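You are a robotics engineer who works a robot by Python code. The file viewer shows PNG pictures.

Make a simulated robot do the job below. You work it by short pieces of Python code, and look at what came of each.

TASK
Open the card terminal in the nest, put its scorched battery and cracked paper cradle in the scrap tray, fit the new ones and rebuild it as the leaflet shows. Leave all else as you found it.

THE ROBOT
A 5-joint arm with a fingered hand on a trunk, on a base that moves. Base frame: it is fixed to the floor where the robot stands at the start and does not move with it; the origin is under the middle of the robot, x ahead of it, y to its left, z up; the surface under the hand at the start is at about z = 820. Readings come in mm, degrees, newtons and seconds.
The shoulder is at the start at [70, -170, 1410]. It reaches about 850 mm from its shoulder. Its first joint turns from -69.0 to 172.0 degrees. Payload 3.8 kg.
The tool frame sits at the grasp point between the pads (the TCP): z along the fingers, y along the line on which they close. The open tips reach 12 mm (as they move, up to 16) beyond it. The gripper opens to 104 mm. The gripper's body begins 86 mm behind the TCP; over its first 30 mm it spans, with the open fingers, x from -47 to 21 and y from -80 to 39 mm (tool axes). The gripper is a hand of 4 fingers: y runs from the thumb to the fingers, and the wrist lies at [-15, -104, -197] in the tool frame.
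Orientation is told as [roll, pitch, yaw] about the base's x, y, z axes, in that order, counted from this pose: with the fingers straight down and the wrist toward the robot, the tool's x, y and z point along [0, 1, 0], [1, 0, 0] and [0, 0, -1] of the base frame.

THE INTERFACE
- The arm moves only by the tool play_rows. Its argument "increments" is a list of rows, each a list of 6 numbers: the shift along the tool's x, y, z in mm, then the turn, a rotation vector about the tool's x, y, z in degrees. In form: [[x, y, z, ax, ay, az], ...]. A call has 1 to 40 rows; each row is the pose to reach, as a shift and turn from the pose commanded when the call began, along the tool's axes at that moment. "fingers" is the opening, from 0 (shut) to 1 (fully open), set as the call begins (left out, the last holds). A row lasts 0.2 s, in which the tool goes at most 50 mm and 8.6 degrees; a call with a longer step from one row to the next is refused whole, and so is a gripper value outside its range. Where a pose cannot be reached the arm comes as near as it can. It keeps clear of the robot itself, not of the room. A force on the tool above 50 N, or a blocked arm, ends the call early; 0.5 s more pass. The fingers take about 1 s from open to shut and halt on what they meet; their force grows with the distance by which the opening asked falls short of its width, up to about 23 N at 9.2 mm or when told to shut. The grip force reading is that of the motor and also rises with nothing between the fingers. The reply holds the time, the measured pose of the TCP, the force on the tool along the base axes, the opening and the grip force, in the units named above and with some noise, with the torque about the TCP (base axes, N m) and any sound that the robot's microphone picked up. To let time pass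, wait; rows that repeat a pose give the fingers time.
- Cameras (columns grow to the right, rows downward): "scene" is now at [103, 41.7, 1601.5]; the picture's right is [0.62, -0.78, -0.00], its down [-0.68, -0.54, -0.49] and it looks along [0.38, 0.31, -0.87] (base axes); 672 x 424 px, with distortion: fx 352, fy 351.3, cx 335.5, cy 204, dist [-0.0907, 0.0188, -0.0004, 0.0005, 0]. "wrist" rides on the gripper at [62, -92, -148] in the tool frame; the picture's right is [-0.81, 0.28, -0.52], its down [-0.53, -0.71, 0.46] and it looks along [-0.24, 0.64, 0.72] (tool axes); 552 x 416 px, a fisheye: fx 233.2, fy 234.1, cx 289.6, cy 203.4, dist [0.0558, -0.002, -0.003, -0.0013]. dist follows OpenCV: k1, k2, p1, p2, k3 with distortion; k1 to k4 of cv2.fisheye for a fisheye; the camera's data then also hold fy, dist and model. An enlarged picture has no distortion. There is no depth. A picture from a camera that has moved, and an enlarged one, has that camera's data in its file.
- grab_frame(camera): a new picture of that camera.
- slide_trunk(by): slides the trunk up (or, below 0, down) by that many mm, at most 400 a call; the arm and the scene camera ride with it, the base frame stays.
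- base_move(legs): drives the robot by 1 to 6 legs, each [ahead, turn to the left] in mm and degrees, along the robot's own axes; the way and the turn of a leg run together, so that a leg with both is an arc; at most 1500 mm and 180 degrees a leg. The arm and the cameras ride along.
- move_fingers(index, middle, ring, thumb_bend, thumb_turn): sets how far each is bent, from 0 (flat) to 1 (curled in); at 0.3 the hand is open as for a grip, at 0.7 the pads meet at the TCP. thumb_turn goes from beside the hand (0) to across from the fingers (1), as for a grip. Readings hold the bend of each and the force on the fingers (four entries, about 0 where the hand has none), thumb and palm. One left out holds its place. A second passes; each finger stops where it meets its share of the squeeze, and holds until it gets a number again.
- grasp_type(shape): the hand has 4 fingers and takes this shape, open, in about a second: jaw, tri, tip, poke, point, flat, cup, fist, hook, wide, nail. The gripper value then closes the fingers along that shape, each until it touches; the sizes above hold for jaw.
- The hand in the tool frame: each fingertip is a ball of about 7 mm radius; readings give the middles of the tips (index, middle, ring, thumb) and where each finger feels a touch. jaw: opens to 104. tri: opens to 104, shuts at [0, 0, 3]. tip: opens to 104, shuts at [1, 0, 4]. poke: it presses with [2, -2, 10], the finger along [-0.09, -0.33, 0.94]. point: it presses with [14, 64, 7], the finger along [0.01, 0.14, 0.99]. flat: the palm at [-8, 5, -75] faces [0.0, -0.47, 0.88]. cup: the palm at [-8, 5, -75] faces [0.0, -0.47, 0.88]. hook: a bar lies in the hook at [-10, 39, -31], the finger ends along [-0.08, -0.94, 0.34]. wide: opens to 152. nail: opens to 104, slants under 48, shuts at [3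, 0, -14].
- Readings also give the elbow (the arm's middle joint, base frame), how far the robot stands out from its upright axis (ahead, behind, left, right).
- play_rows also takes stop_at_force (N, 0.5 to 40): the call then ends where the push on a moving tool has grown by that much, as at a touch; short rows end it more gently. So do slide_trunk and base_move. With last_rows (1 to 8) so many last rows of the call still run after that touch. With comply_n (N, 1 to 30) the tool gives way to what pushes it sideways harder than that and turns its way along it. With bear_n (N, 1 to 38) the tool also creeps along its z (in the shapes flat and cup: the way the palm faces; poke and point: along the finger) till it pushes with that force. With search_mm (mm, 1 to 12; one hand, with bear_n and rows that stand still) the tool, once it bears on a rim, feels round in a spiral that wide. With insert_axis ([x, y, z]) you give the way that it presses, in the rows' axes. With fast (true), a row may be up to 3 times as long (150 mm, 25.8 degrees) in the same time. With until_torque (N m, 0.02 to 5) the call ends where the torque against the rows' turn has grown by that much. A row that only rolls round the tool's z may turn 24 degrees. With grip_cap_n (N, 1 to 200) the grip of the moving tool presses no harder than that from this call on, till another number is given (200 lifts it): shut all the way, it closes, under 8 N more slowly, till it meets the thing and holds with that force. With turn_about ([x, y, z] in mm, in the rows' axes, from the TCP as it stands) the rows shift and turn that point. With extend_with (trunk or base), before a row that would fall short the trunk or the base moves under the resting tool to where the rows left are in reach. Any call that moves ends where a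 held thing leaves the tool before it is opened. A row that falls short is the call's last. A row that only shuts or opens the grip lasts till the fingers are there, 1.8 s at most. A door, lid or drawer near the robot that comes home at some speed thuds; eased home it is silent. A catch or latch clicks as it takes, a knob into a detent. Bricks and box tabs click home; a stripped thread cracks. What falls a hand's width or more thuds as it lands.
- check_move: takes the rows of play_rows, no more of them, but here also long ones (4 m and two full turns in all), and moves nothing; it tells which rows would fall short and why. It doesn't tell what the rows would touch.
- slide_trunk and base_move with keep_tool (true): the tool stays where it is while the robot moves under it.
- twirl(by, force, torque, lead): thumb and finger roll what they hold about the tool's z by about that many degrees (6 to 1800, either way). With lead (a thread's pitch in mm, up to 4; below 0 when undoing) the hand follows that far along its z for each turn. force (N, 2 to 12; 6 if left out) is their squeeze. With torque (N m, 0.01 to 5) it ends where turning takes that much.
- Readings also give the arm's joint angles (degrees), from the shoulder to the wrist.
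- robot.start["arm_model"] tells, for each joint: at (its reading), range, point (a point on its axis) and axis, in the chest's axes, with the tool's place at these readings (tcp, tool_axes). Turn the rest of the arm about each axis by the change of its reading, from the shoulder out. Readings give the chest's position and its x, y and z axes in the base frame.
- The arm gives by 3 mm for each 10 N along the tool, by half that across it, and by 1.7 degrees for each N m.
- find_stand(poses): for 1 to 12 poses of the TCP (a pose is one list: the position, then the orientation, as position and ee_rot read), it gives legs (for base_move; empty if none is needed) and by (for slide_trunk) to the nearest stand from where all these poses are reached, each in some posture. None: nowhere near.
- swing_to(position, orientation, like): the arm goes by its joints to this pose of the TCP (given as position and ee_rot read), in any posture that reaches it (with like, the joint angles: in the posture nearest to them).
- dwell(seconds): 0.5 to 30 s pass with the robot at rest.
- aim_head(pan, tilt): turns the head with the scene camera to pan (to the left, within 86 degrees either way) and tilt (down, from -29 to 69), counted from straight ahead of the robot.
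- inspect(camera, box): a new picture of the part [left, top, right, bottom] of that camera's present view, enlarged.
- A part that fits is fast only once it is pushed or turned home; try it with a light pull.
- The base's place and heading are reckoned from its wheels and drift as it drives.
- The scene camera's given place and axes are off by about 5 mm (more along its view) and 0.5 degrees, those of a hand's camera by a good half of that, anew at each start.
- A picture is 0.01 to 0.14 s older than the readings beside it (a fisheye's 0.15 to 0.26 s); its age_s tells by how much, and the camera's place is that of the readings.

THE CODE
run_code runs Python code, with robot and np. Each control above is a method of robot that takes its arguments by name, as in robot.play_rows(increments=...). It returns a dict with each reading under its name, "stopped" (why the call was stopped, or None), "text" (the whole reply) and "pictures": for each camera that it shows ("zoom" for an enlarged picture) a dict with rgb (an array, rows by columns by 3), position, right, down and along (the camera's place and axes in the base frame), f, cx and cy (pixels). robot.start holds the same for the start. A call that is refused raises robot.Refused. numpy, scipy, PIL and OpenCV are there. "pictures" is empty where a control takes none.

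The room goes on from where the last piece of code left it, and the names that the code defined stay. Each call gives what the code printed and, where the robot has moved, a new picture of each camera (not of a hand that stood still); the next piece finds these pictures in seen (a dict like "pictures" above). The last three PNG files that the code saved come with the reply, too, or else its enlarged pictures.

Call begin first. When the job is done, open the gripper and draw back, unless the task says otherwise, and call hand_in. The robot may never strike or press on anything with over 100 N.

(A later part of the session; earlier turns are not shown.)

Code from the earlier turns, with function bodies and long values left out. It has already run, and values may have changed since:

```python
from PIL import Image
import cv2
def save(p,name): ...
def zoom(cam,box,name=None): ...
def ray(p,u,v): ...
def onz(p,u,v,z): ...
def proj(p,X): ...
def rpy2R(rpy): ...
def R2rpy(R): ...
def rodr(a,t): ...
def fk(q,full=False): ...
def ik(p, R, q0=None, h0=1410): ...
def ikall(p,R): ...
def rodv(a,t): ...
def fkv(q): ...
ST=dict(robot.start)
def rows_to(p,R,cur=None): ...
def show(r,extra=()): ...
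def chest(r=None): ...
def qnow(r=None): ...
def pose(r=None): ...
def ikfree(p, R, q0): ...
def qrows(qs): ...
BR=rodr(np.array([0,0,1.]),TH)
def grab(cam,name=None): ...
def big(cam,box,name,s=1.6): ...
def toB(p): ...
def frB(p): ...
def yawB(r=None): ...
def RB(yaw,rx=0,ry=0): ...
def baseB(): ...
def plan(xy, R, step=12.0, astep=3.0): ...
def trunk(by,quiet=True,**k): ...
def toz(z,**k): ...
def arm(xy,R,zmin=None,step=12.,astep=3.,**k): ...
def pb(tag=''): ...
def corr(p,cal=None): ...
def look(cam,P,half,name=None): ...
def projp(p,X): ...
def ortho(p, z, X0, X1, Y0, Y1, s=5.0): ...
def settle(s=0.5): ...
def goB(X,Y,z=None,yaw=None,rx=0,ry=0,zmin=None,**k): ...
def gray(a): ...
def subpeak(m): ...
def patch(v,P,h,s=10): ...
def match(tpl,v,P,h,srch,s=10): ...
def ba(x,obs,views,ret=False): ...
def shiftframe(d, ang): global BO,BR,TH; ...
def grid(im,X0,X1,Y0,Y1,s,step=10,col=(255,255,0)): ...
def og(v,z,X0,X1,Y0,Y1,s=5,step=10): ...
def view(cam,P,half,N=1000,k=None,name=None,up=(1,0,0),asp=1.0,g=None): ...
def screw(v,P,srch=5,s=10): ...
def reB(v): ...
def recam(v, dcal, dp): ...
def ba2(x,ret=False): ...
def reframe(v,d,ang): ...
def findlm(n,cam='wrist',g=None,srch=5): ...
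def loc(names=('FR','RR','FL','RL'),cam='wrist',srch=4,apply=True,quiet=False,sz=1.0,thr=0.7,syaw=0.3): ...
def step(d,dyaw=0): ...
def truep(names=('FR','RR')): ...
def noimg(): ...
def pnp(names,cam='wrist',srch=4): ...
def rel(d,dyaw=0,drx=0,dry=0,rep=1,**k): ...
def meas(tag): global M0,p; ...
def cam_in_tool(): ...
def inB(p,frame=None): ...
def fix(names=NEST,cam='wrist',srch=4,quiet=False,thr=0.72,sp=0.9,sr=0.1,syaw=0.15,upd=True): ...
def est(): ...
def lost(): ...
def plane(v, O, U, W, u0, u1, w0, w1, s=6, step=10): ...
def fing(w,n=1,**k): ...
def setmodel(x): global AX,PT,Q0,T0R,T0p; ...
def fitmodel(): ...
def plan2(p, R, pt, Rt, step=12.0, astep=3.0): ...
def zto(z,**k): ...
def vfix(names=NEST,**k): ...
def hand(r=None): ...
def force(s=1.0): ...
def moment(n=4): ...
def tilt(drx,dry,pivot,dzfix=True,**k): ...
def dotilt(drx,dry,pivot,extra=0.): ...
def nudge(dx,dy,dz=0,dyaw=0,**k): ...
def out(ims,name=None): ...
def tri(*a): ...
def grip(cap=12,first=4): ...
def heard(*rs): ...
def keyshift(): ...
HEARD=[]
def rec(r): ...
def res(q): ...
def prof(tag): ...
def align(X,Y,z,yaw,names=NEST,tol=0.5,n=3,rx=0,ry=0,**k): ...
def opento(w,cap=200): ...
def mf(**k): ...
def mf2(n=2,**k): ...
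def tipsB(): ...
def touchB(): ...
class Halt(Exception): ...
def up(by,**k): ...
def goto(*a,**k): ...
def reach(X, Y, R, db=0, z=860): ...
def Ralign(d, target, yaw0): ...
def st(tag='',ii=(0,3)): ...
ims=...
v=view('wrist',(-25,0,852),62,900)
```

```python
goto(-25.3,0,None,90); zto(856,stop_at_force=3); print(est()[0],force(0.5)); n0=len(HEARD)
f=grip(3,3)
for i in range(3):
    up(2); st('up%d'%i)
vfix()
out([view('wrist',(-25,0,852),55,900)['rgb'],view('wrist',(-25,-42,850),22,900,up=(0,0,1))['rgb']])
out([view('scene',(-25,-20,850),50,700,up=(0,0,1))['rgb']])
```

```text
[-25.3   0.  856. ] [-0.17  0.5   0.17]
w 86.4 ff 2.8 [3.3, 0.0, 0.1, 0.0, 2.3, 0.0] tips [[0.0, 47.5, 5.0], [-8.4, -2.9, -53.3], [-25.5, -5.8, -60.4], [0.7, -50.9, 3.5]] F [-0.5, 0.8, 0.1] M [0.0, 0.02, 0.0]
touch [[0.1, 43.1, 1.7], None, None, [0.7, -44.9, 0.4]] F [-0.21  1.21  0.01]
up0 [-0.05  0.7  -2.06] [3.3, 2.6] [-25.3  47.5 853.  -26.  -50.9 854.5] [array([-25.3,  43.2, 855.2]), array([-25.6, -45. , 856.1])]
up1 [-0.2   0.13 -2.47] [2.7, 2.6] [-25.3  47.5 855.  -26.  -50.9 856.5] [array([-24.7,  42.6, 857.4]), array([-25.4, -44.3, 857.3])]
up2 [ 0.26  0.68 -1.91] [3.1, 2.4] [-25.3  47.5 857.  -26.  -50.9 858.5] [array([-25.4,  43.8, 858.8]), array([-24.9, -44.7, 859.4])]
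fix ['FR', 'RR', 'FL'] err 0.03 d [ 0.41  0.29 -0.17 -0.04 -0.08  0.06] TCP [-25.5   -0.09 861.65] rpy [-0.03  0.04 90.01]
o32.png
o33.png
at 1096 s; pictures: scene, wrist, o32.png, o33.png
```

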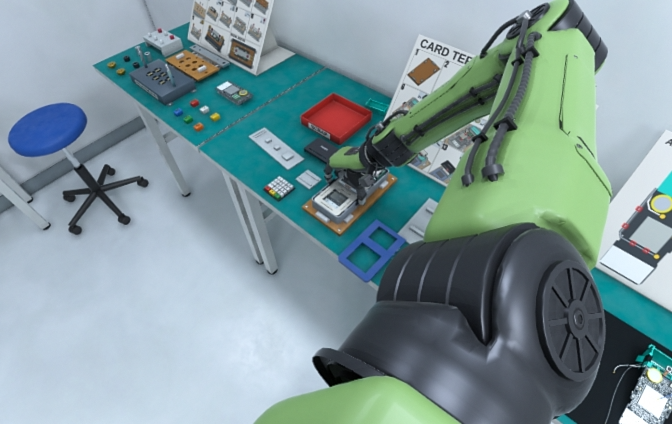

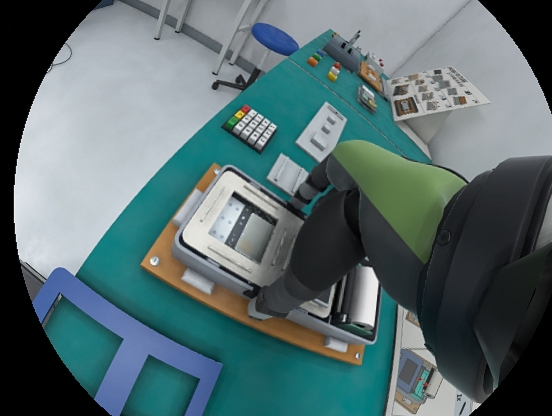

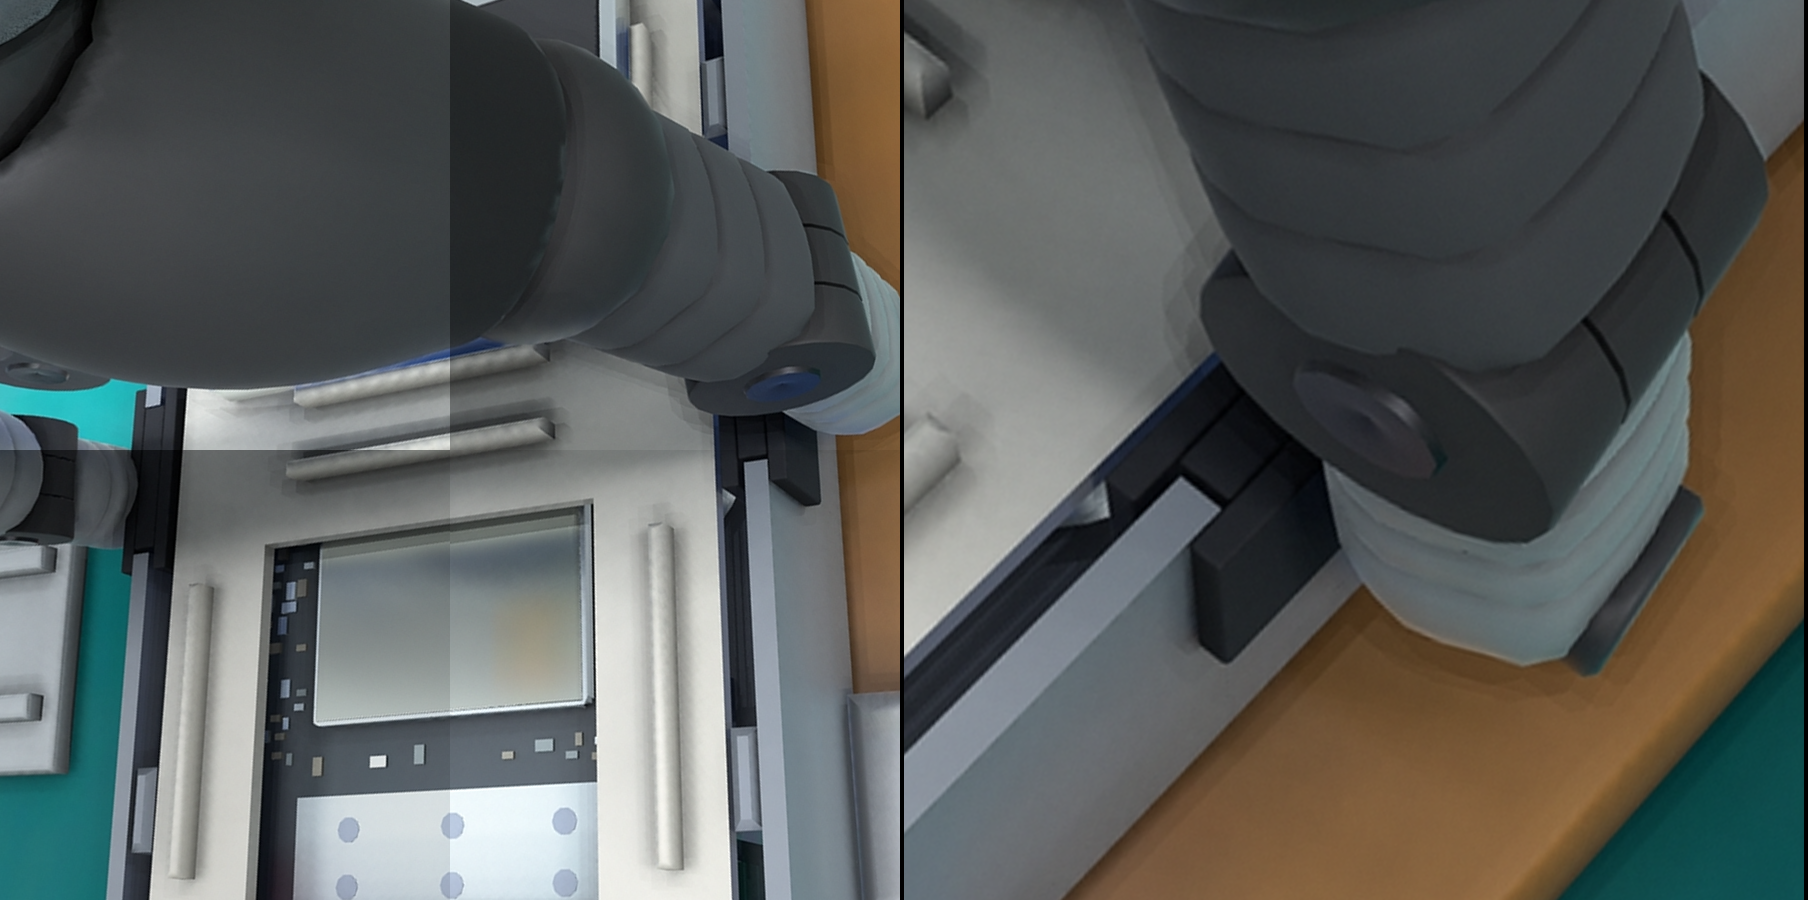

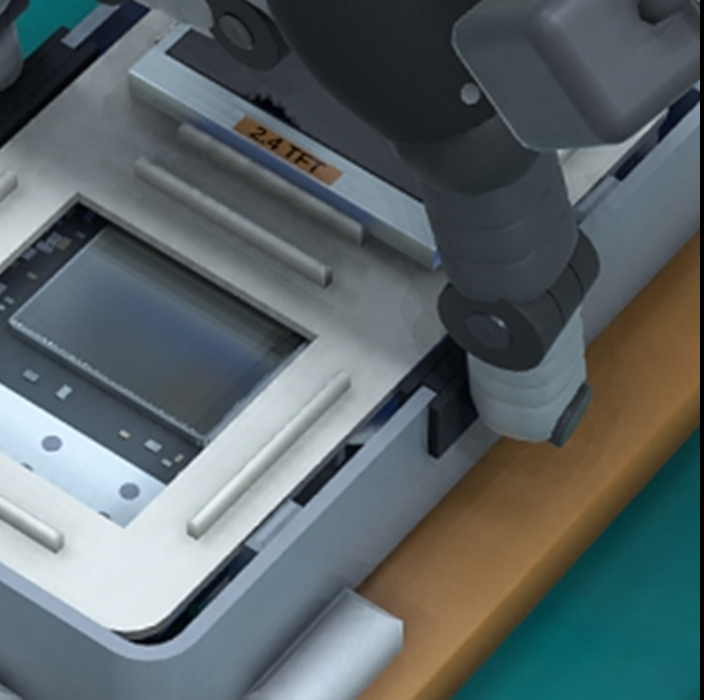

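```python
up(-3); st(); up(-3); st(); opento(98); st('open')
up(-1.5)
f=grip(1.2,1.2)
for i in range(3):
    up(1.5); st('up%d'%i)
out([view('wrist',(-25,-42,850),22,800,up=(0,0,1))['rgb'],view('wrist',(-25,42,850),22,800,up=(0,0,1))['rgb']])
```

```text
[-0.52  0.73 -0.94] [3.0, 2.9] [-25.5   47.4  853.62 -26.19 -51.   855.18] [array([-26.5,  43.2, 854.7]), array([-25.9, -45.2, 855.3])]
 [ 0.54 -0.23  1.9 ] [2.9, 2.9] [-25.5   47.4  850.62 -25.89 -52.2  852.68] [array([-25.3,  42.9, 851.6]), array([-25.5, -45.2, 854.2])]
open [ 0.2   0.08 -0.06] [0.0, 0.0] [-25.9   55.5  852.62 -25.19 -56.59 854.19] [None, None]
w 83.8 ff 1.1 [1.1, 0.0, 0.0, 0.0, 1.3, 0.0] tips [[0.8, 50.8, 4.1], [-8.9, -3.6, -49.5], [-25.8, -6.8, -57.2], [-0.1, -50.3, 2.8]] F [0.0, -0.3, -1.1] M [0.01, 0.0, 0.03]
touch [[0.8, 43.9, 1.4], None, None, [-0.4, -42.9, 0.3]] F [-0.32 -0.16 -0.96]
up0 [ 0.06 -0.02 -0.39] [1.2, 1.2] [-26.3   50.7  851.52 -25.39 -50.4  852.88] [array([-26.6,  44.3, 855.2]), array([-25.6, -44.4, 855.2])]
up1 [ 0.26  0.39 -0.37] [1.2, 0.9] [-26.3   50.7  853.02 -25.39 -50.4  854.38] [array([-25.8,  44.2, 854.7]), array([-25.1, -43.3, 855.2])]
up2 [-0.28  0.12 -0.43] [1.0, 0.9] [-26.3   50.7  854.52 -25.39 -50.4  855.88] [array([-25.1,  44.6, 855.1]), array([-25.2, -43.8, 856.4])]
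o34.png
at 1115 s; pictures: scene, wrist, o34.png
```

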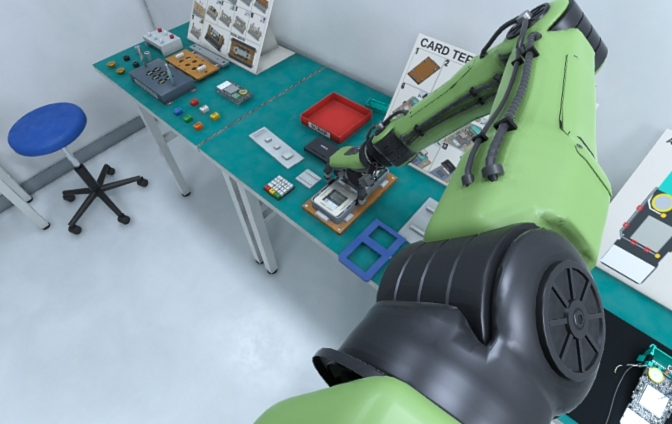

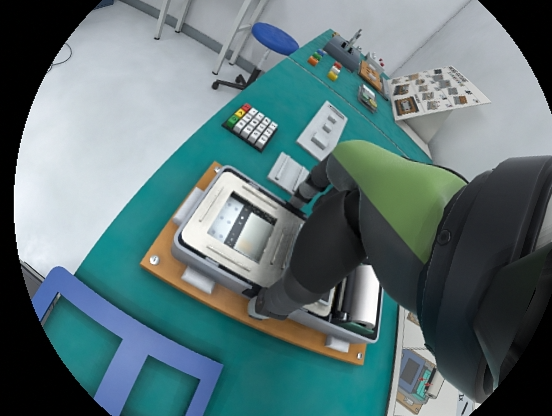

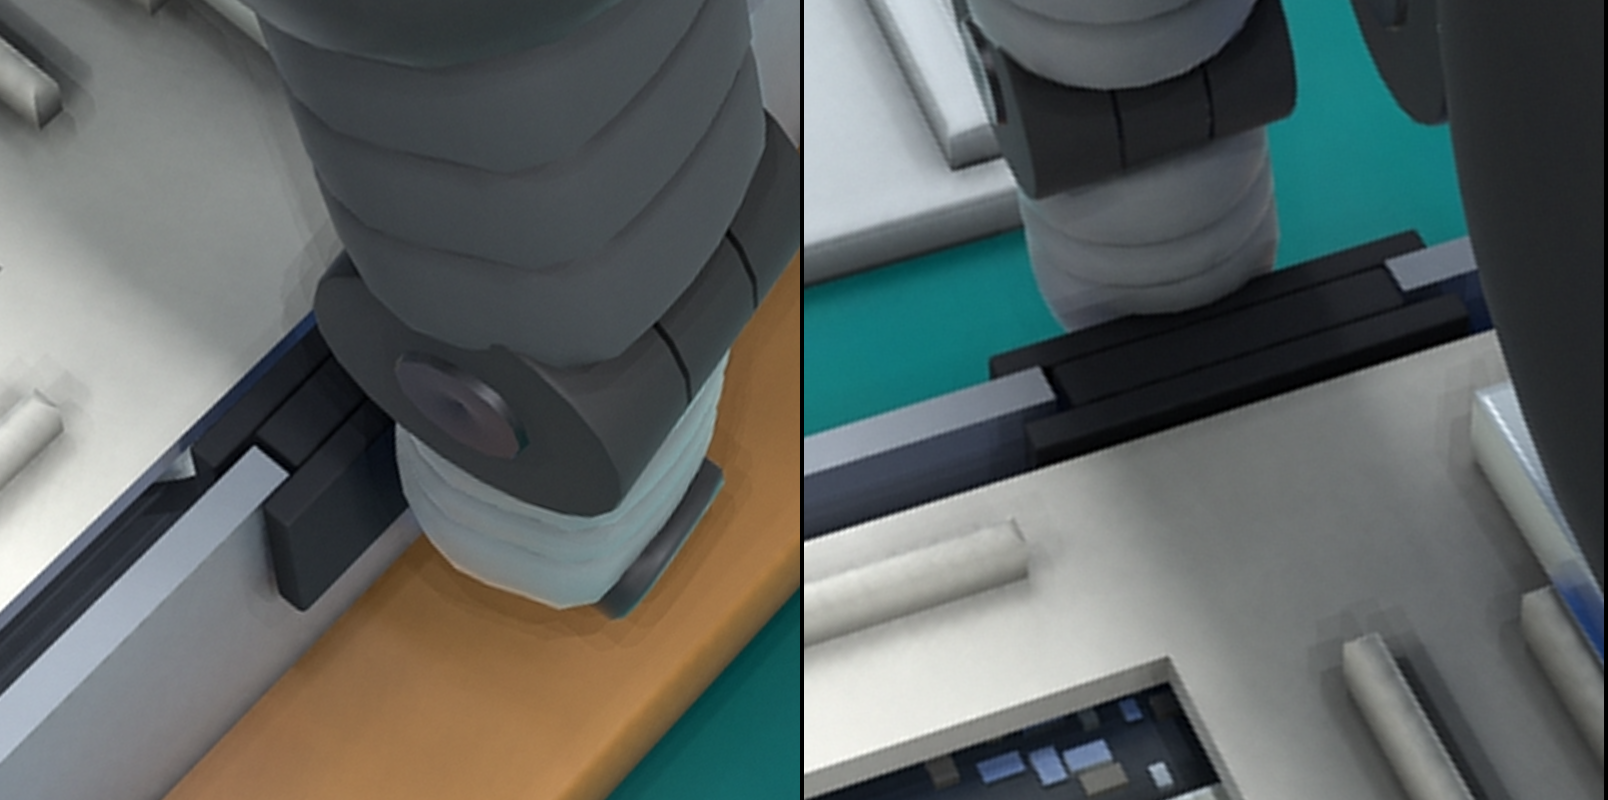

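```python
opento(100); zto(885.8); align(-22.9,0.3,885.8,90)
v1=view('wrist',(-25,-42,850),22,900,up=(0,0,1))
old=np.array(Image.open('o31.png'))[:900,904:1804]
a=old[400:750,100:500]; b=v1['rgb'][400:750,100:500]
def enh(x): 
    x=cv2.resize(x,None,fx=2.2,fy=2.2,interpolation=cv2.INTER_CUBIC); return (255*(x/255.)**0.55).astype(np.uint8)
out([enh(a),enh(b)])
out([enh(view('wrist',(-25,41,855),17,420)['rgb']),enh(view('wrist',(-36,-41,855),7,420)['rgb'])])
```

```text
aligned [-23.05   0.27 886.16] [-0.02 -0.03 90.02] tries 1
o35.png
o36.png
at 1126 s; pictures: scene, wrist, o35.png, o36.png
```

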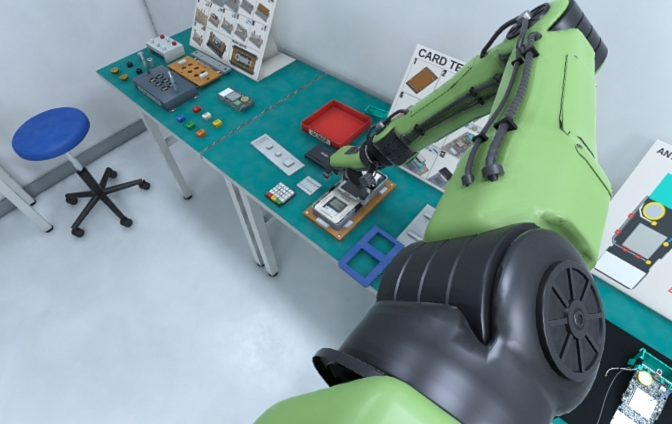

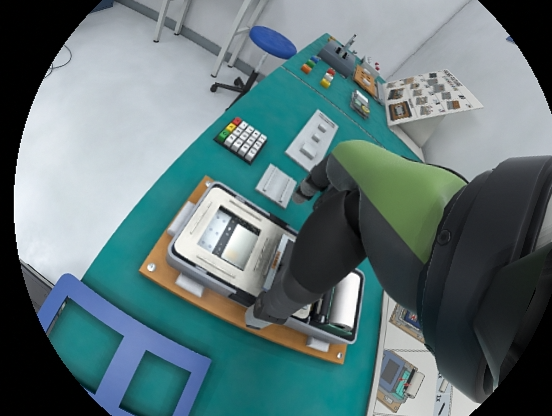

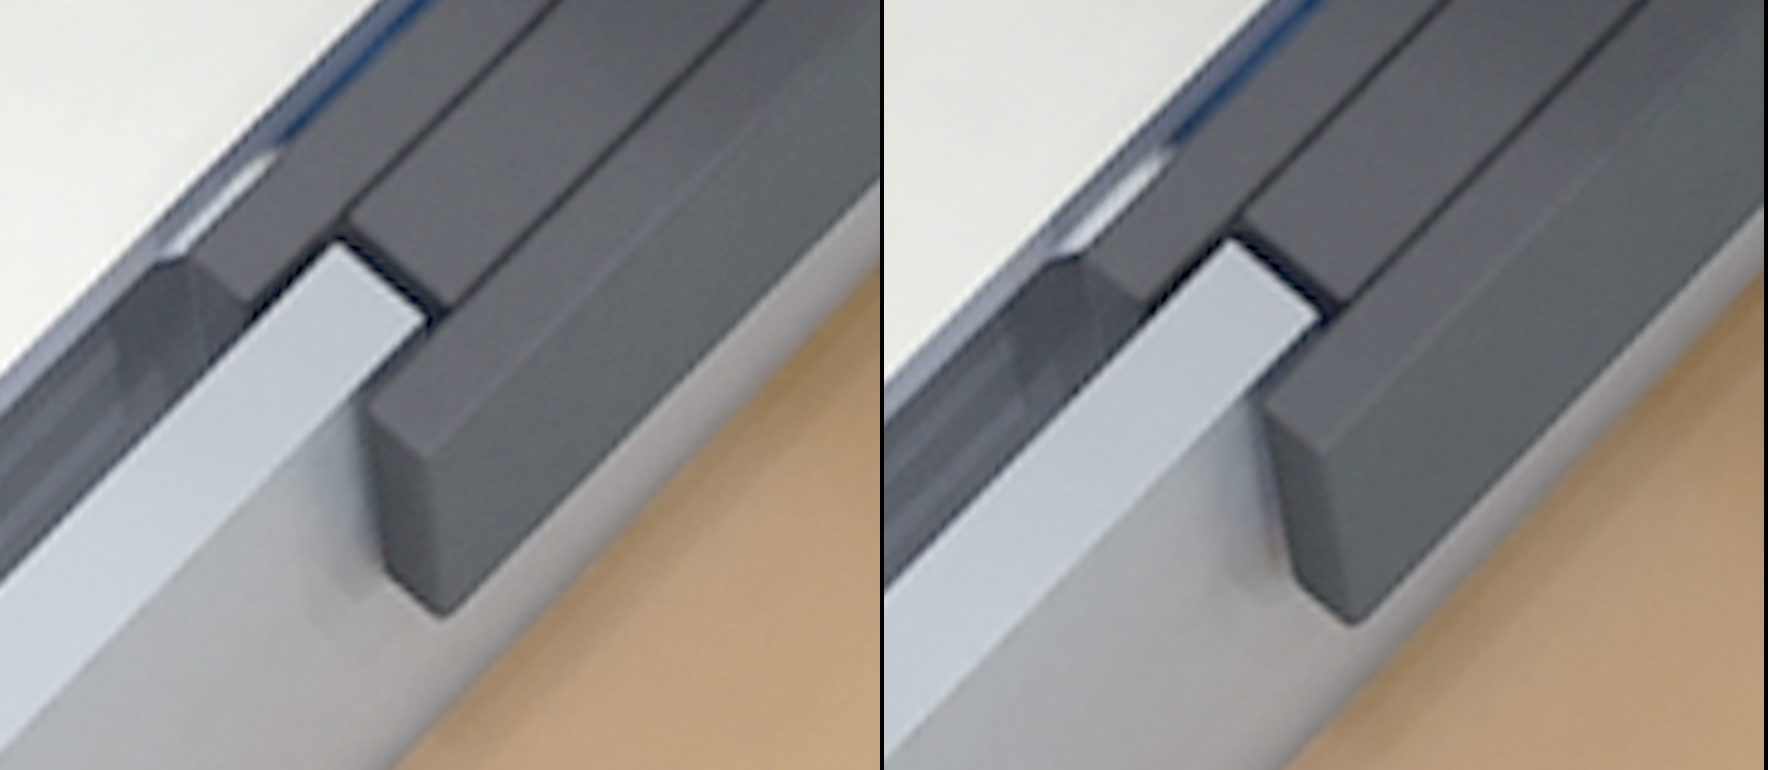

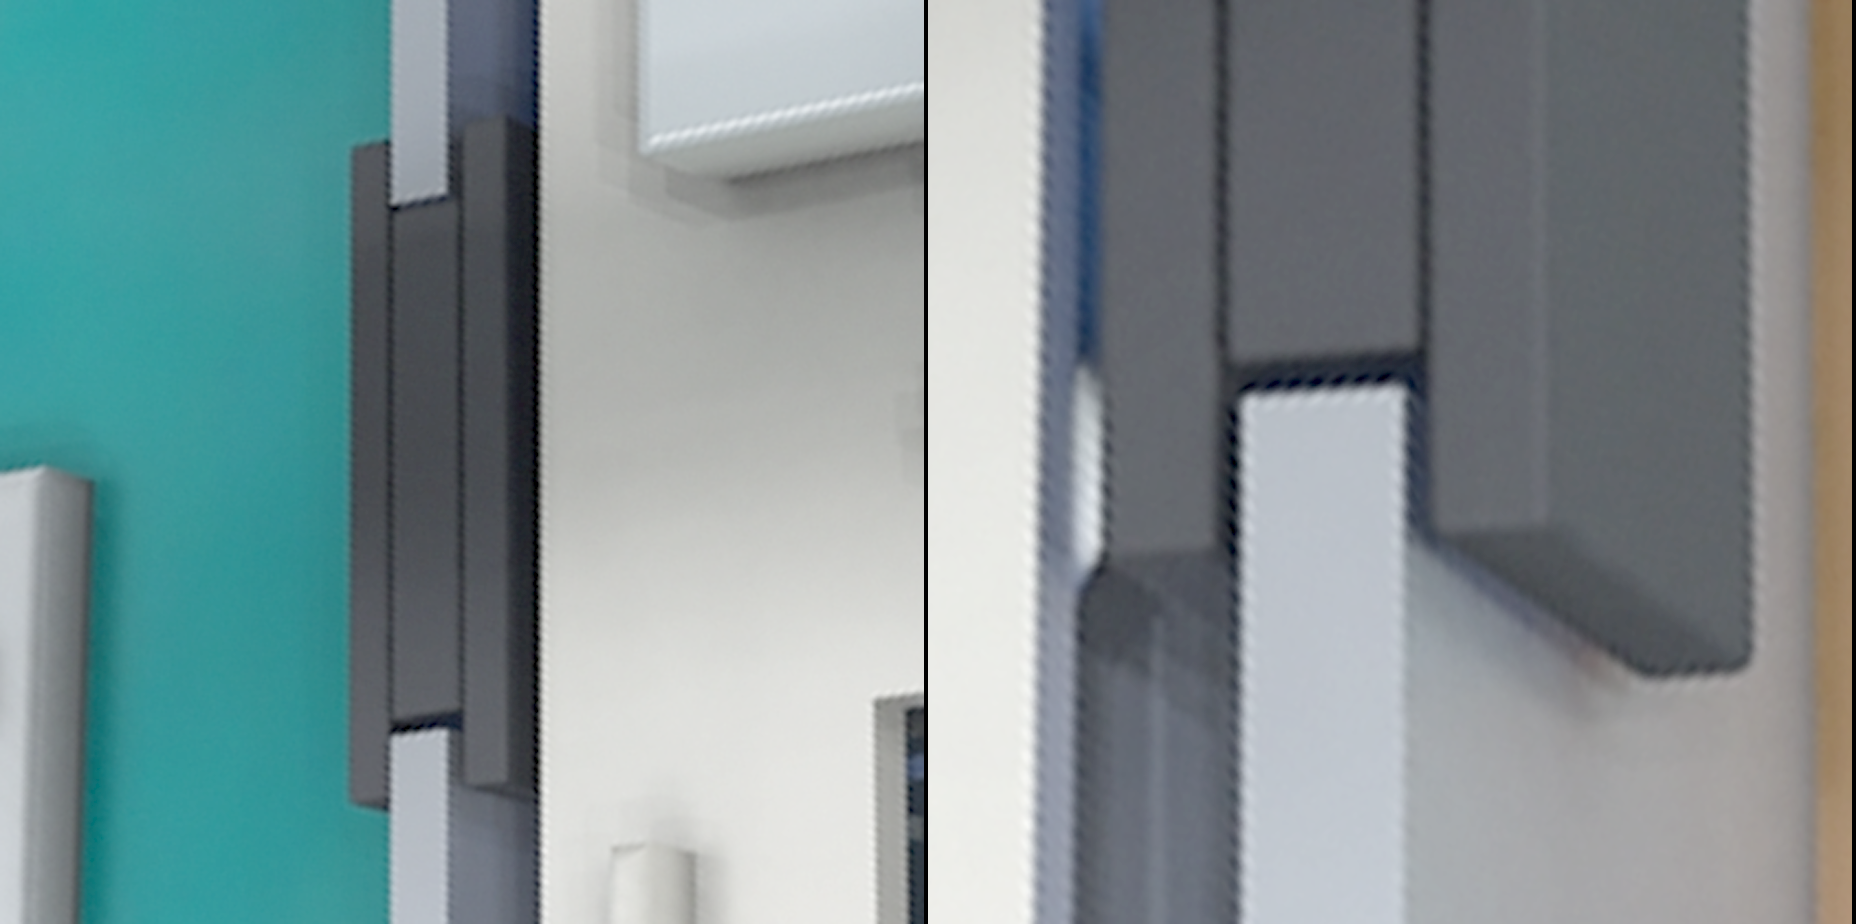

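```python
zto(935)
def tp(tag): 
    print(tag,'w',ST['width'],'bend',ST['bend'],'I',ST['fingertips'][0],'T',ST['fingertips'][3])
for w in (80,60,45,30,15,7): opento(w); tp('w%d'%w)
for b in (0.62,0.55,0.5,0.4,0.3,0.2,0.1,0.3,0.5,0.66,0.72):
    mf(index=b); settle(); tp('i%.2f'%b)
opento(7); tp('back')
for b in (0.6,0.5,0.4,0.3,0.2,0.1,0.3,0.5,0.66,0.72):
    mf(thumb_bend=b); settle(); tp('t%.2f'%b)
opento(7); tp('back')
noimg()
```

```text
w80 w 78.7 bend [0.39, 0.93, 0.95, 0.4, 0.99] I [0.2, 47.3, 3.6] T [0.8, -48.3, 2.8]
w60 w 60.7 bend [0.46, 0.93, 0.95, 0.46, 1.0] I [0.3, 37.3, 3.8] T [-0.3, -37.3, 2.8]
w45 w 44.5 bend [0.52, 0.93, 0.95, 0.52, 1.0] I [-0.7, 28.9, 4.4] T [0.3, -30.9, 3.1]
w30 w 30.3 bend [0.58, 0.93, 0.95, 0.58, 1.0] I [-0.1, 22.0, 3.9] T [0.2, -23.2, 3.1]
w15 w 14.2 bend [0.64, 0.93, 0.95, 0.65, 1.0] I [0.1, 13.6, 4.1] T [-0.3, -15.3, 2.3]
w7 w 7.5 bend [0.67, 0.93, 0.95, 0.67, 1.0] I [1.2, 9.4, 5.0] T [0.6, -11.4, 3.4]
i0.62 w 14.4 bend [0.63, 0.93, 0.95, 0.67, 1.0] I [5.8, 16.9, 3.5] T [0.6, -11.4, 3.4]
i0.55 w 23.7 bend [0.55, 0.93, 0.95, 0.67, 1.0] I [5.4, 25.3, 4.2] T [0.6, -11.4, 3.4]
i0.50 w 30.4 bend [0.5, 0.93, 0.95, 0.67, 1.0] I [6.6, 33.3, 3.9] T [0.6, -11.4, 3.4]
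i0.40 w 43.2 bend [0.4, 0.93, 0.95, 0.67, 1.0] I [5.5, 46.4, 3.7] T [0.6, -11.4, 3.4]
i0.30 w 55.3 bend [0.31, 0.93, 0.95, 0.67, 1.0] I [6.1, 58.2, 3.1] T [0.6, -11.4, 3.4]
i0.20 w 70.1 bend [0.21, 0.93, 0.95, 0.41, 1.0] I [6.2, 73.3, -4.0] T [0.6, -11.4, 3.4]
i0.10 w 83.8 bend [0.11, 0.93, 0.95, 0.43, 1.0] I [10.0, 84.9, -13.0] T [0.6, -11.4, 3.4]
i0.30 w 55.6 bend [0.31, 0.93, 0.95, 0.43, 1.0] I [5.6, 58.5, 1.6] T [0.6, -11.4, 3.4]
i0.50 w 30.7 bend [0.5, 0.93, 0.95, 0.67, 1.0] I [6.3, 32.7, 4.0] T [0.6, -11.4, 3.4]
i0.66 w 9.9 bend [0.65, 0.93, 0.95, 0.67, 1.0] I [6.6, 11.9, 3.4] T [0.6, -11.4, 3.4]
i0.72 w 0.6 bend [0.72, 0.93, 0.95, 0.67, 1.0] I [6.3, 3.4, 1.9] T [0.6, -11.4, 3.4]
back w 6.6 bend [0.66, 0.93, 0.95, 0.67, 1.0] I [0.9, 11.3, 4.2] T [0.6, -11.4, 3.4]
t0.60 w 16.3 bend [0.66, 0.93, 0.95, 0.62, 1.0] I [0.9, 11.3, 4.2] T [-1.6, -21.2, 3.3]
t0.50 w 29.2 bend [0.66, 0.93, 0.95, 0.54, 1.0] I [0.9, 11.3, 4.2] T [-3.9, -33.4, 3.7]
t0.40 w 42.3 bend [0.66, 0.93, 0.95, 0.41, 1.0] I [0.9, 11.3, 4.2] T [-5.8, -45.7, 3.6]
t0.30 w 54.1 bend [0.66, 0.93, 0.95, 0.35, 1.0] I [0.9, 11.3, 4.2] T [-6.9, -57.9, 1.3]
t0.20 w 62.2 bend [0.66, 0.93, 0.95, 0.23, 1.0] I [0.9, 11.3, 4.2] T [-8.4, -66.6, -2.3]
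t0.10 w 70.2 bend [0.66, 0.93, 0.95, 0.09, 1.0] I [0.9, 11.3, 4.2] T [-8.7, -73.0, -5.9]
t0.30 w 54.0 bend [0.66, 0.93, 0.95, 0.33, 1.0] I [0.9, 11.3, 4.2] T [-6.8, -57.5, 1.0]
t0.50 w 29.1 bend [0.66, 0.93, 0.95, 0.57, 1.0] I [0.9, 11.3, 4.2] T [-2.8, -32.8, 2.2]
t0.66 w 8.5 bend [0.66, 0.93, 0.95, 0.65, 1.0] I [0.9, 11.3, 4.2] T [0.0, -12.9, 3.6]
t0.72 w 0.3 bend [0.66, 0.93, 0.95, 0.72, 1.0] I [0.9, 11.3, 4.2] T [0.4, -4.3, 1.9]
back w 6.1 bend [0.66, 0.93, 0.95, 0.67, 1.0] I [0.9, 11.3, 4.2] T [-0.2, -10.7, 3.8]
at 1175 s; pictures: scene, wrist, a.png
```

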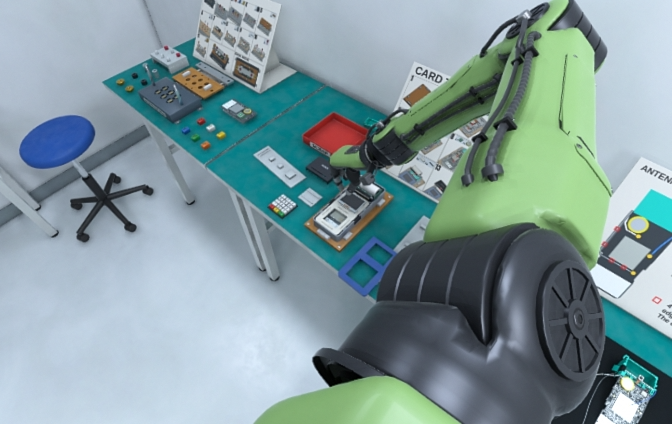

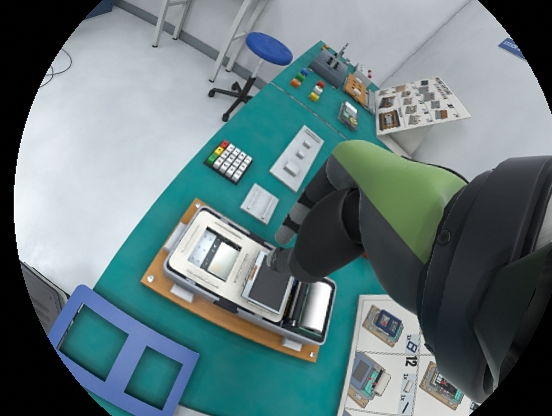

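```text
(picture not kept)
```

```python
Rk=rpy2R([0,-14,90]); Pk=np.array([-25.6,-52.3,849.5])-Rk@[0.3,-11.4,2.9]; print(Pk)
opento(16); fing(16/104,1,grip_cap_n=1.6); mf(index=0.22); settle(); tp('park')
goto(Pk[0],Pk[1],None,90,ry=-14,zmin=900); zto(885); align(Pk[0],Pk[1],880,90,ry=-14,tol=0.35)
zto(Pk[2],stop_at_force=3); vfix(); st('down')
print([reach(X,-100,rpy2R([0,0,90]),z=830) for X in (20,50,80)])
out([view('wrist',(-25,-42,850),25,800,up=(0,0,1))['rgb'],view('scene',(-25,-30,855),45,800,up=(0,0,1))['rgb']])
```

```text
[-25.3  -41.94 855.07]
park w 22.7 bend [0.58, 0.93, 0.95, 0.63, 1.0] I [0.7, 21.8, 4.4] T [1.2, -16.4, 2.6]
aligned [-24.97 -42.17 879.93] [ -0.2  -14.22  89.93] tries 1
fix ['FR', 'RR'] err 0.01 d [-0.32  0.66  0.03  0.02  0.05 -0.04] TCP [-25.23 -42.05 855.52] rpy [ -0.15 -14.26  89.91]
down [0.06 0.37 0.12] [0.1, 0.0] [-30.94  10.79 866.45 -26.45 -57.3  848.96] [None, None]
[(array([-53.,  78.,  89.,  -1.,  80.]), 1325, True), (array([-53.,  79.,  83.,   5.,  81.]), 1320, True), (array([-53.,  80.,  77.,  11.,  82.]), 1311, True)]
o37.png
at 1190 s; pictures: scene, wrist, o37.png
```

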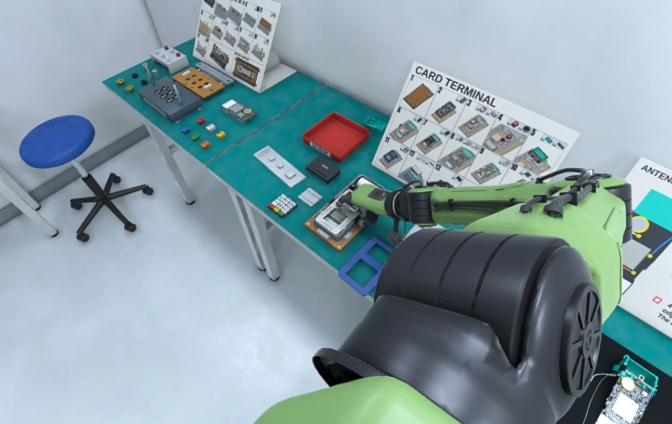

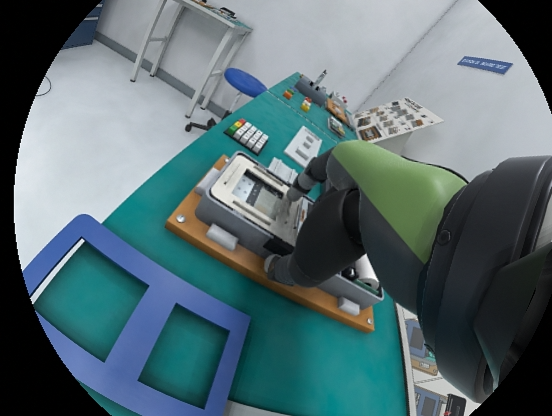

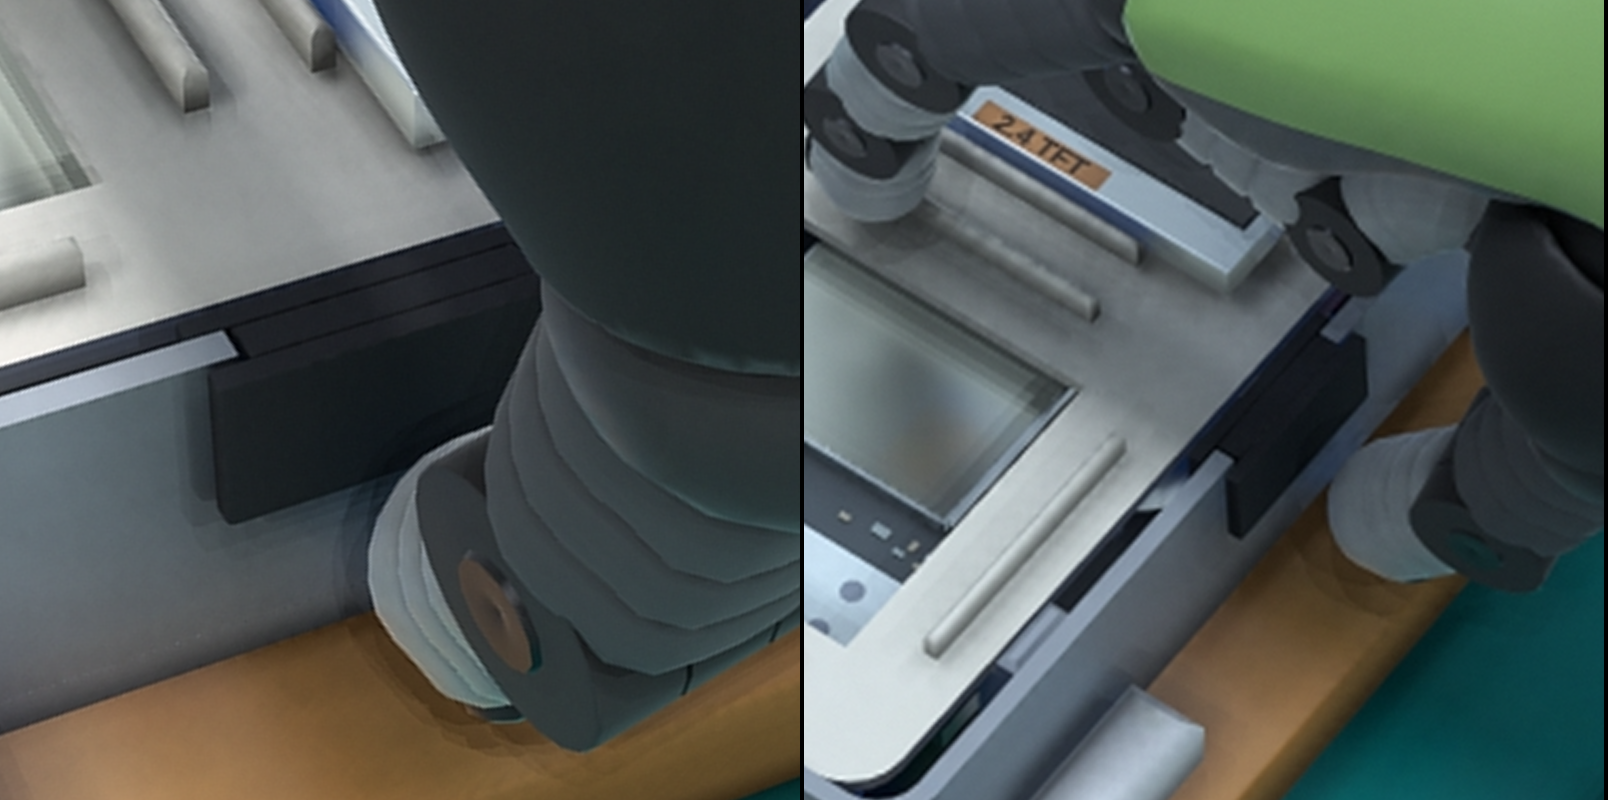

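```python
for i in range(3):
    mf(thumb_bend=0.72); f=st('t%d'%i); 
    if ST['finger forces'][4]>0.9: break
tp(''); n0=len(HEARD)
for i in range(2): up(2); st('up%d'%i)
out([view('wrist',(-25,-42,852),25,800,up=(0,0,1))['rgb'],view('scene',(-25,-30,855),45,800,up=(0,0,1))['rgb']])
```

```text
t0 [ 0.48 -0.62 -0.19] [0.1, 1.1] [-30.94  10.79 866.45 -25.75 -50.82 852.67] [None, array([-26.8, -43.4, 851.8])]
 w 48.6 bend [0.35, 0.93, 0.95, 0.67, 1.0] I [5.8, 53.9, 2.4] T [0.5, -9.2, 0.6]
up0 [-0.07 -1.99 -0.71] [0.1, 1.7] [-30.94  10.79 868.45 -24.34 -50.43 854.36] [None, array([-24.5, -43.8, 854. ])]
up1 [-0.06 -1.93 -0.46] [0.0, 1.5] [-30.94  10.79 870.45 -24.34 -50.43 856.36] [None, array([-25.1, -44.3, 855.7])]
o38.png
at 1194 s; pictures: scene, wrist, o38.png
```

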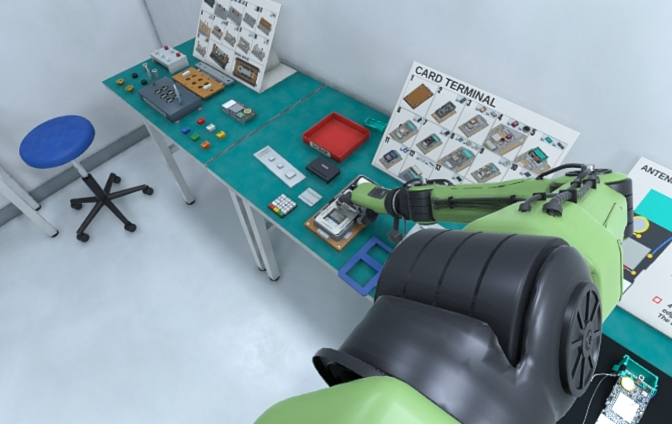

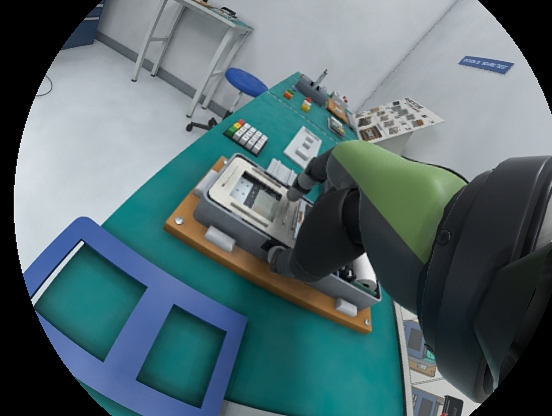

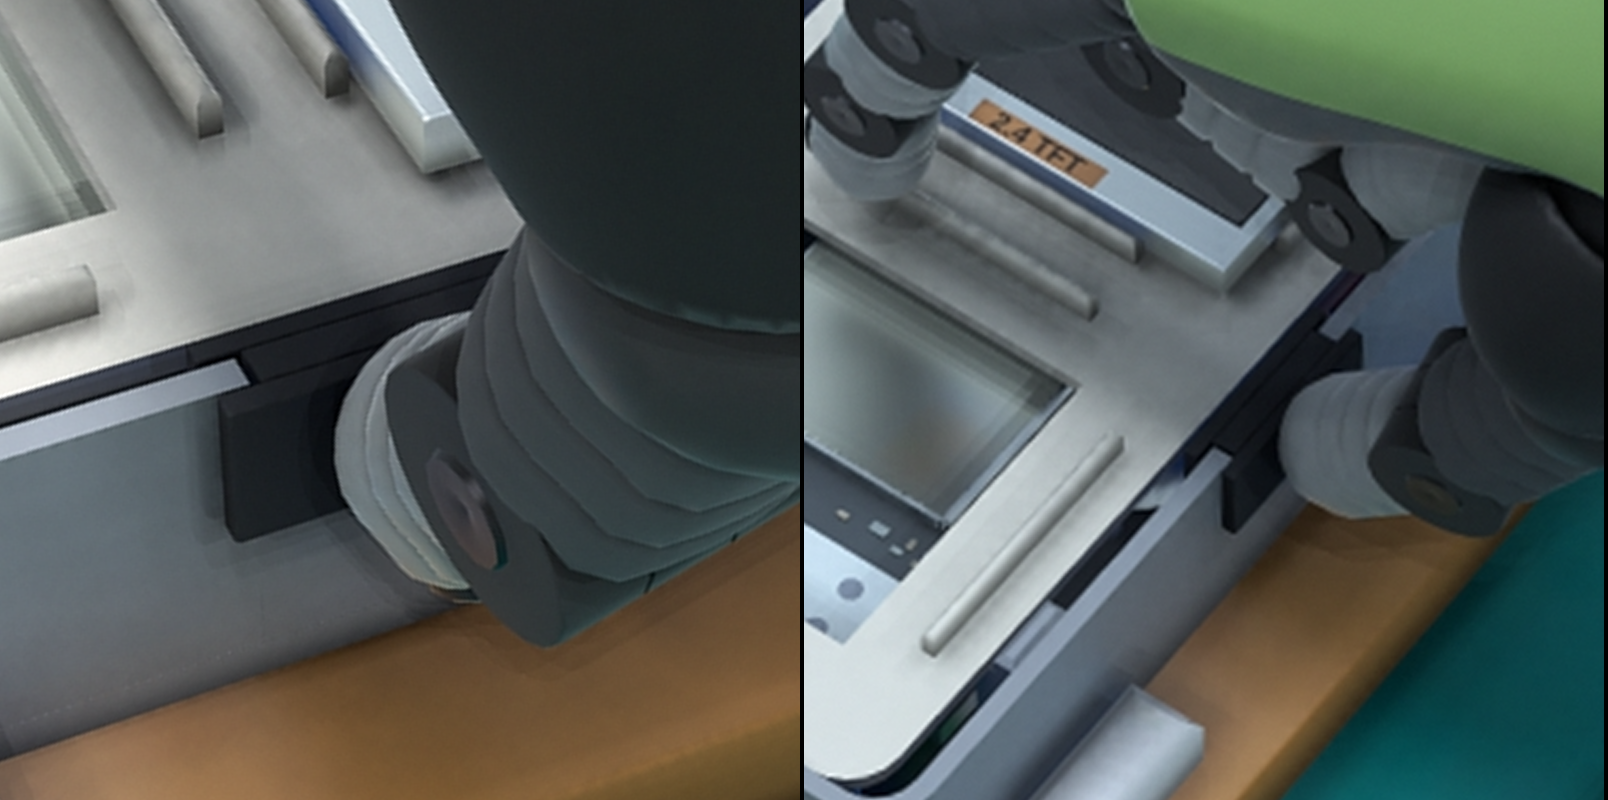

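```python
up(-1); st('d')
rec(robot.play_rows(increments=[[0]*6],grip_cap_n=5)); mf(thumb_bend=0.75); st('cap5'); tp('')
for i in range(5):
    r=up(-1.5); print('   inst',np.array(r['contact_force'])@BR); st('dn%d'%i)
for i in range(4):
    r=up(1.2); print('   inst',np.array(r['contact_force'])@BR); st('up%d'%i)
out([view('wrist',(-25,-42,852),25,800,up=(0,0,1))['rgb'],view('scene',(-25,-30,855),45,800,up=(0,0,1))['rgb']])
```

```text
d [-0.09 -1.16  0.04] [0.0, 1.0] [-30.94  10.79 869.45 -24.34 -50.43 855.36] [None, array([-24.7, -44.3, 854.5])]
cap5 [-0.05 -3.25 -0.24] [0.1, 3.4] [-32.43  22.22 874.83 -26.14 -48.95 856.04] [None, array([-26. , -43. , 855.5])]
 w 58.4 bend [0.26, 0.93, 0.95, 0.68, 1.0] I [7.3, 66.3, 0.0] T [0.9, -7.3, 0.7]
   inst [ 0.38 -3.5   0.2 ]
dn0 [-0.1  -3.4   0.64] [0.1, 3.8] [-32.83  22.51 874.22 -25.24 -48.13 853.72] [None, array([-25.4, -42.9, 853.9])]
   inst [ 1.31 -4.75  2.2 ]
dn1 [ 0.5  -4.47  1.9 ] [0.0, 4.3] [-32.83  22.51 872.72 -25.24 -48.13 852.22] [None, array([-25.7, -42.4, 851.8])]
   inst [-0.41 -5.4   1.3 ]
dn2 [-0.26 -4.66  1.83] [0.1, 4.5] [-31.93  23.31 871.33 -25.24 -48.13 850.72] [None, array([-24.8, -42. , 850.9])]
   inst [-0.75 -5.65  2.6 ]
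dn3 [-0.34 -4.67  1.44] [0.0, 4.7] [-31.93  23.31 869.83 -26.84 -48.54 850.45] [None, array([-26.7, -42.6, 848.7])]
   inst [-0.73 -3.53  1.4 ]
dn4 [-0.17 -4.3   1.61] [0.0, 4.3] [-31.93  23.31 868.33 -24.84 -48.69 847.89] [None, array([-25. , -42. , 847.8])]
   inst [-0.78 -4.53  0.9 ]
up0 [ 0.03 -4.4   1.25] [0.1, 3.7] [-31.93  23.31 869.53 -24.84 -48.37 848.65] [None, array([-24.9, -42.4, 848.5])]
   inst [-0.57 -3.76 -0.2 ]
up1 [ 0.29 -2.86 -0.4 ] [0.0, 2.9] [-31.93  23.31 870.73 -25.34 -47.96 850.27] [None, array([-25.8, -42.7, 850.8])]
   inst [-0.85 -3.61 -0.9 ]
up2 [-0.3  -3.47 -0.47] [0.0, 3.3] [-31.93  23.31 871.93 -26.74 -48.9  850.29] [None, array([-26.3, -43.9, 850.9])]
   inst [ 0.47 -2.9  -1.5 ]
up3 [ 0.24 -3.13 -0.79] [0.1, 2.8] [-31.93  23.31 873.13 -26.34 -48.27 852.27] [None, array([-26.7, -42.2, 852.2])]
o39.png
at 1208 s; pictures: scene, wrist, o39.png
```

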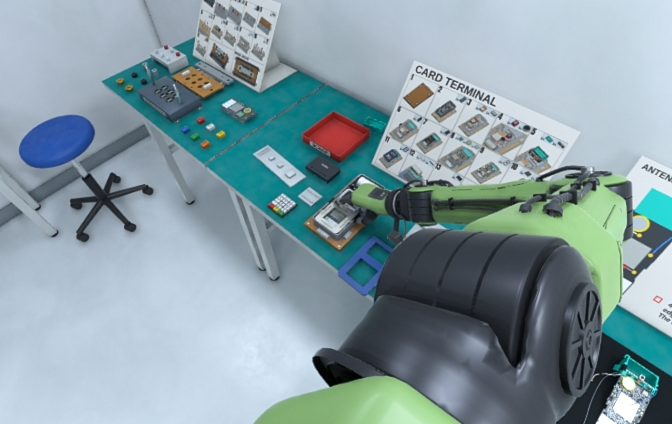

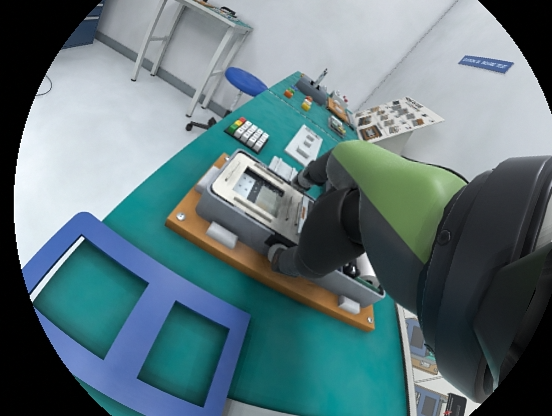

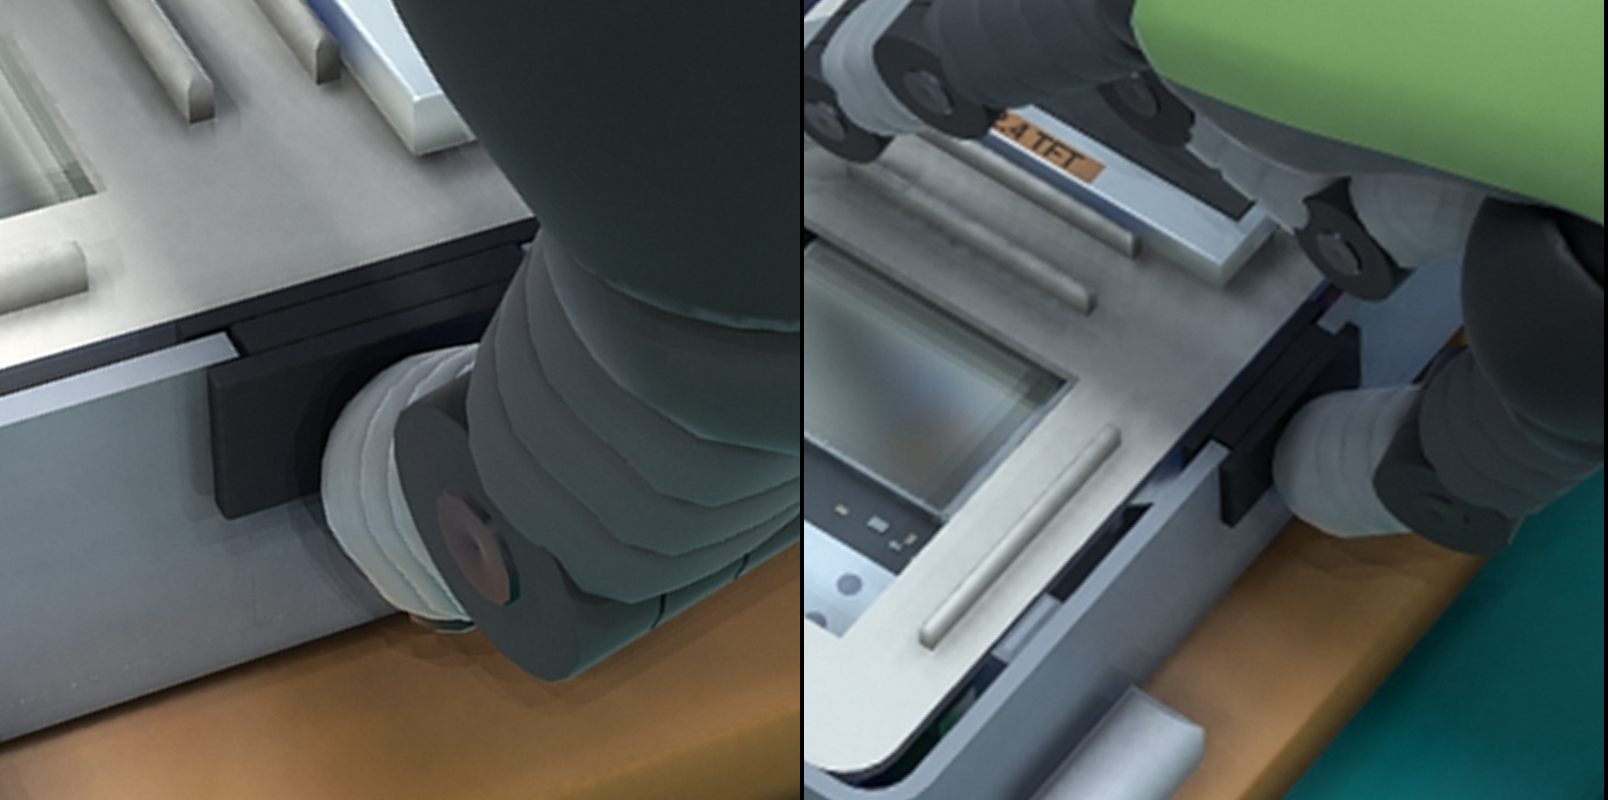

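```python
up(-1.5); mf(thumb_bend=0.6); st('rel'); tp('')
vfix()
v=view('wrist',(-25,-42,848),30,900,up=(0,0,1))
im=plane(v,(0,-44.3,0),(1,0,0),(0,0,1),-55,-10,828,862,18,2)
im2=plane(v,(0,-42,0),(1,0,0),(0,0,1),-55,-10,828,862,18,2)
g=lambda x:(255*(x/255.)**0.6).astype(np.uint8)
out([g(im),g(im2)])
out([view('scene',(232,-145,1055),50,620,up=(0,0,1),asp=1.2)['rgb'],view('scene',(232,-225,1055),50,620,up=(0,0,1),asp=1.2)['rgb'],view('scene',(232,-303,1055),50,620,up=(0,0,1),asp=1.2)['rgb']])
```

```text
rel [0.12 0.04 0.25] [0.0, 0.1] [-31.93  23.31 871.63 -28.75 -52.94 849.27] [None, None]
 w 64.7 bend [0.23, 0.93, 0.95, 0.43, 1.0] I [6.8, 67.6, -0.7] T [3.5, -11.8, 2.2]
fix ['FR', 'RR'] err 0.01 d [ 0.33 -0.43 -0.48 -0.02  0.01 -0.08] TCP [-25.09 -41.7  854.  ] rpy [ -0.22 -14.17  89.87]
o40.png
o41.png
at 1210 s; pictures: scene, wrist, o40.png, o41.png
```

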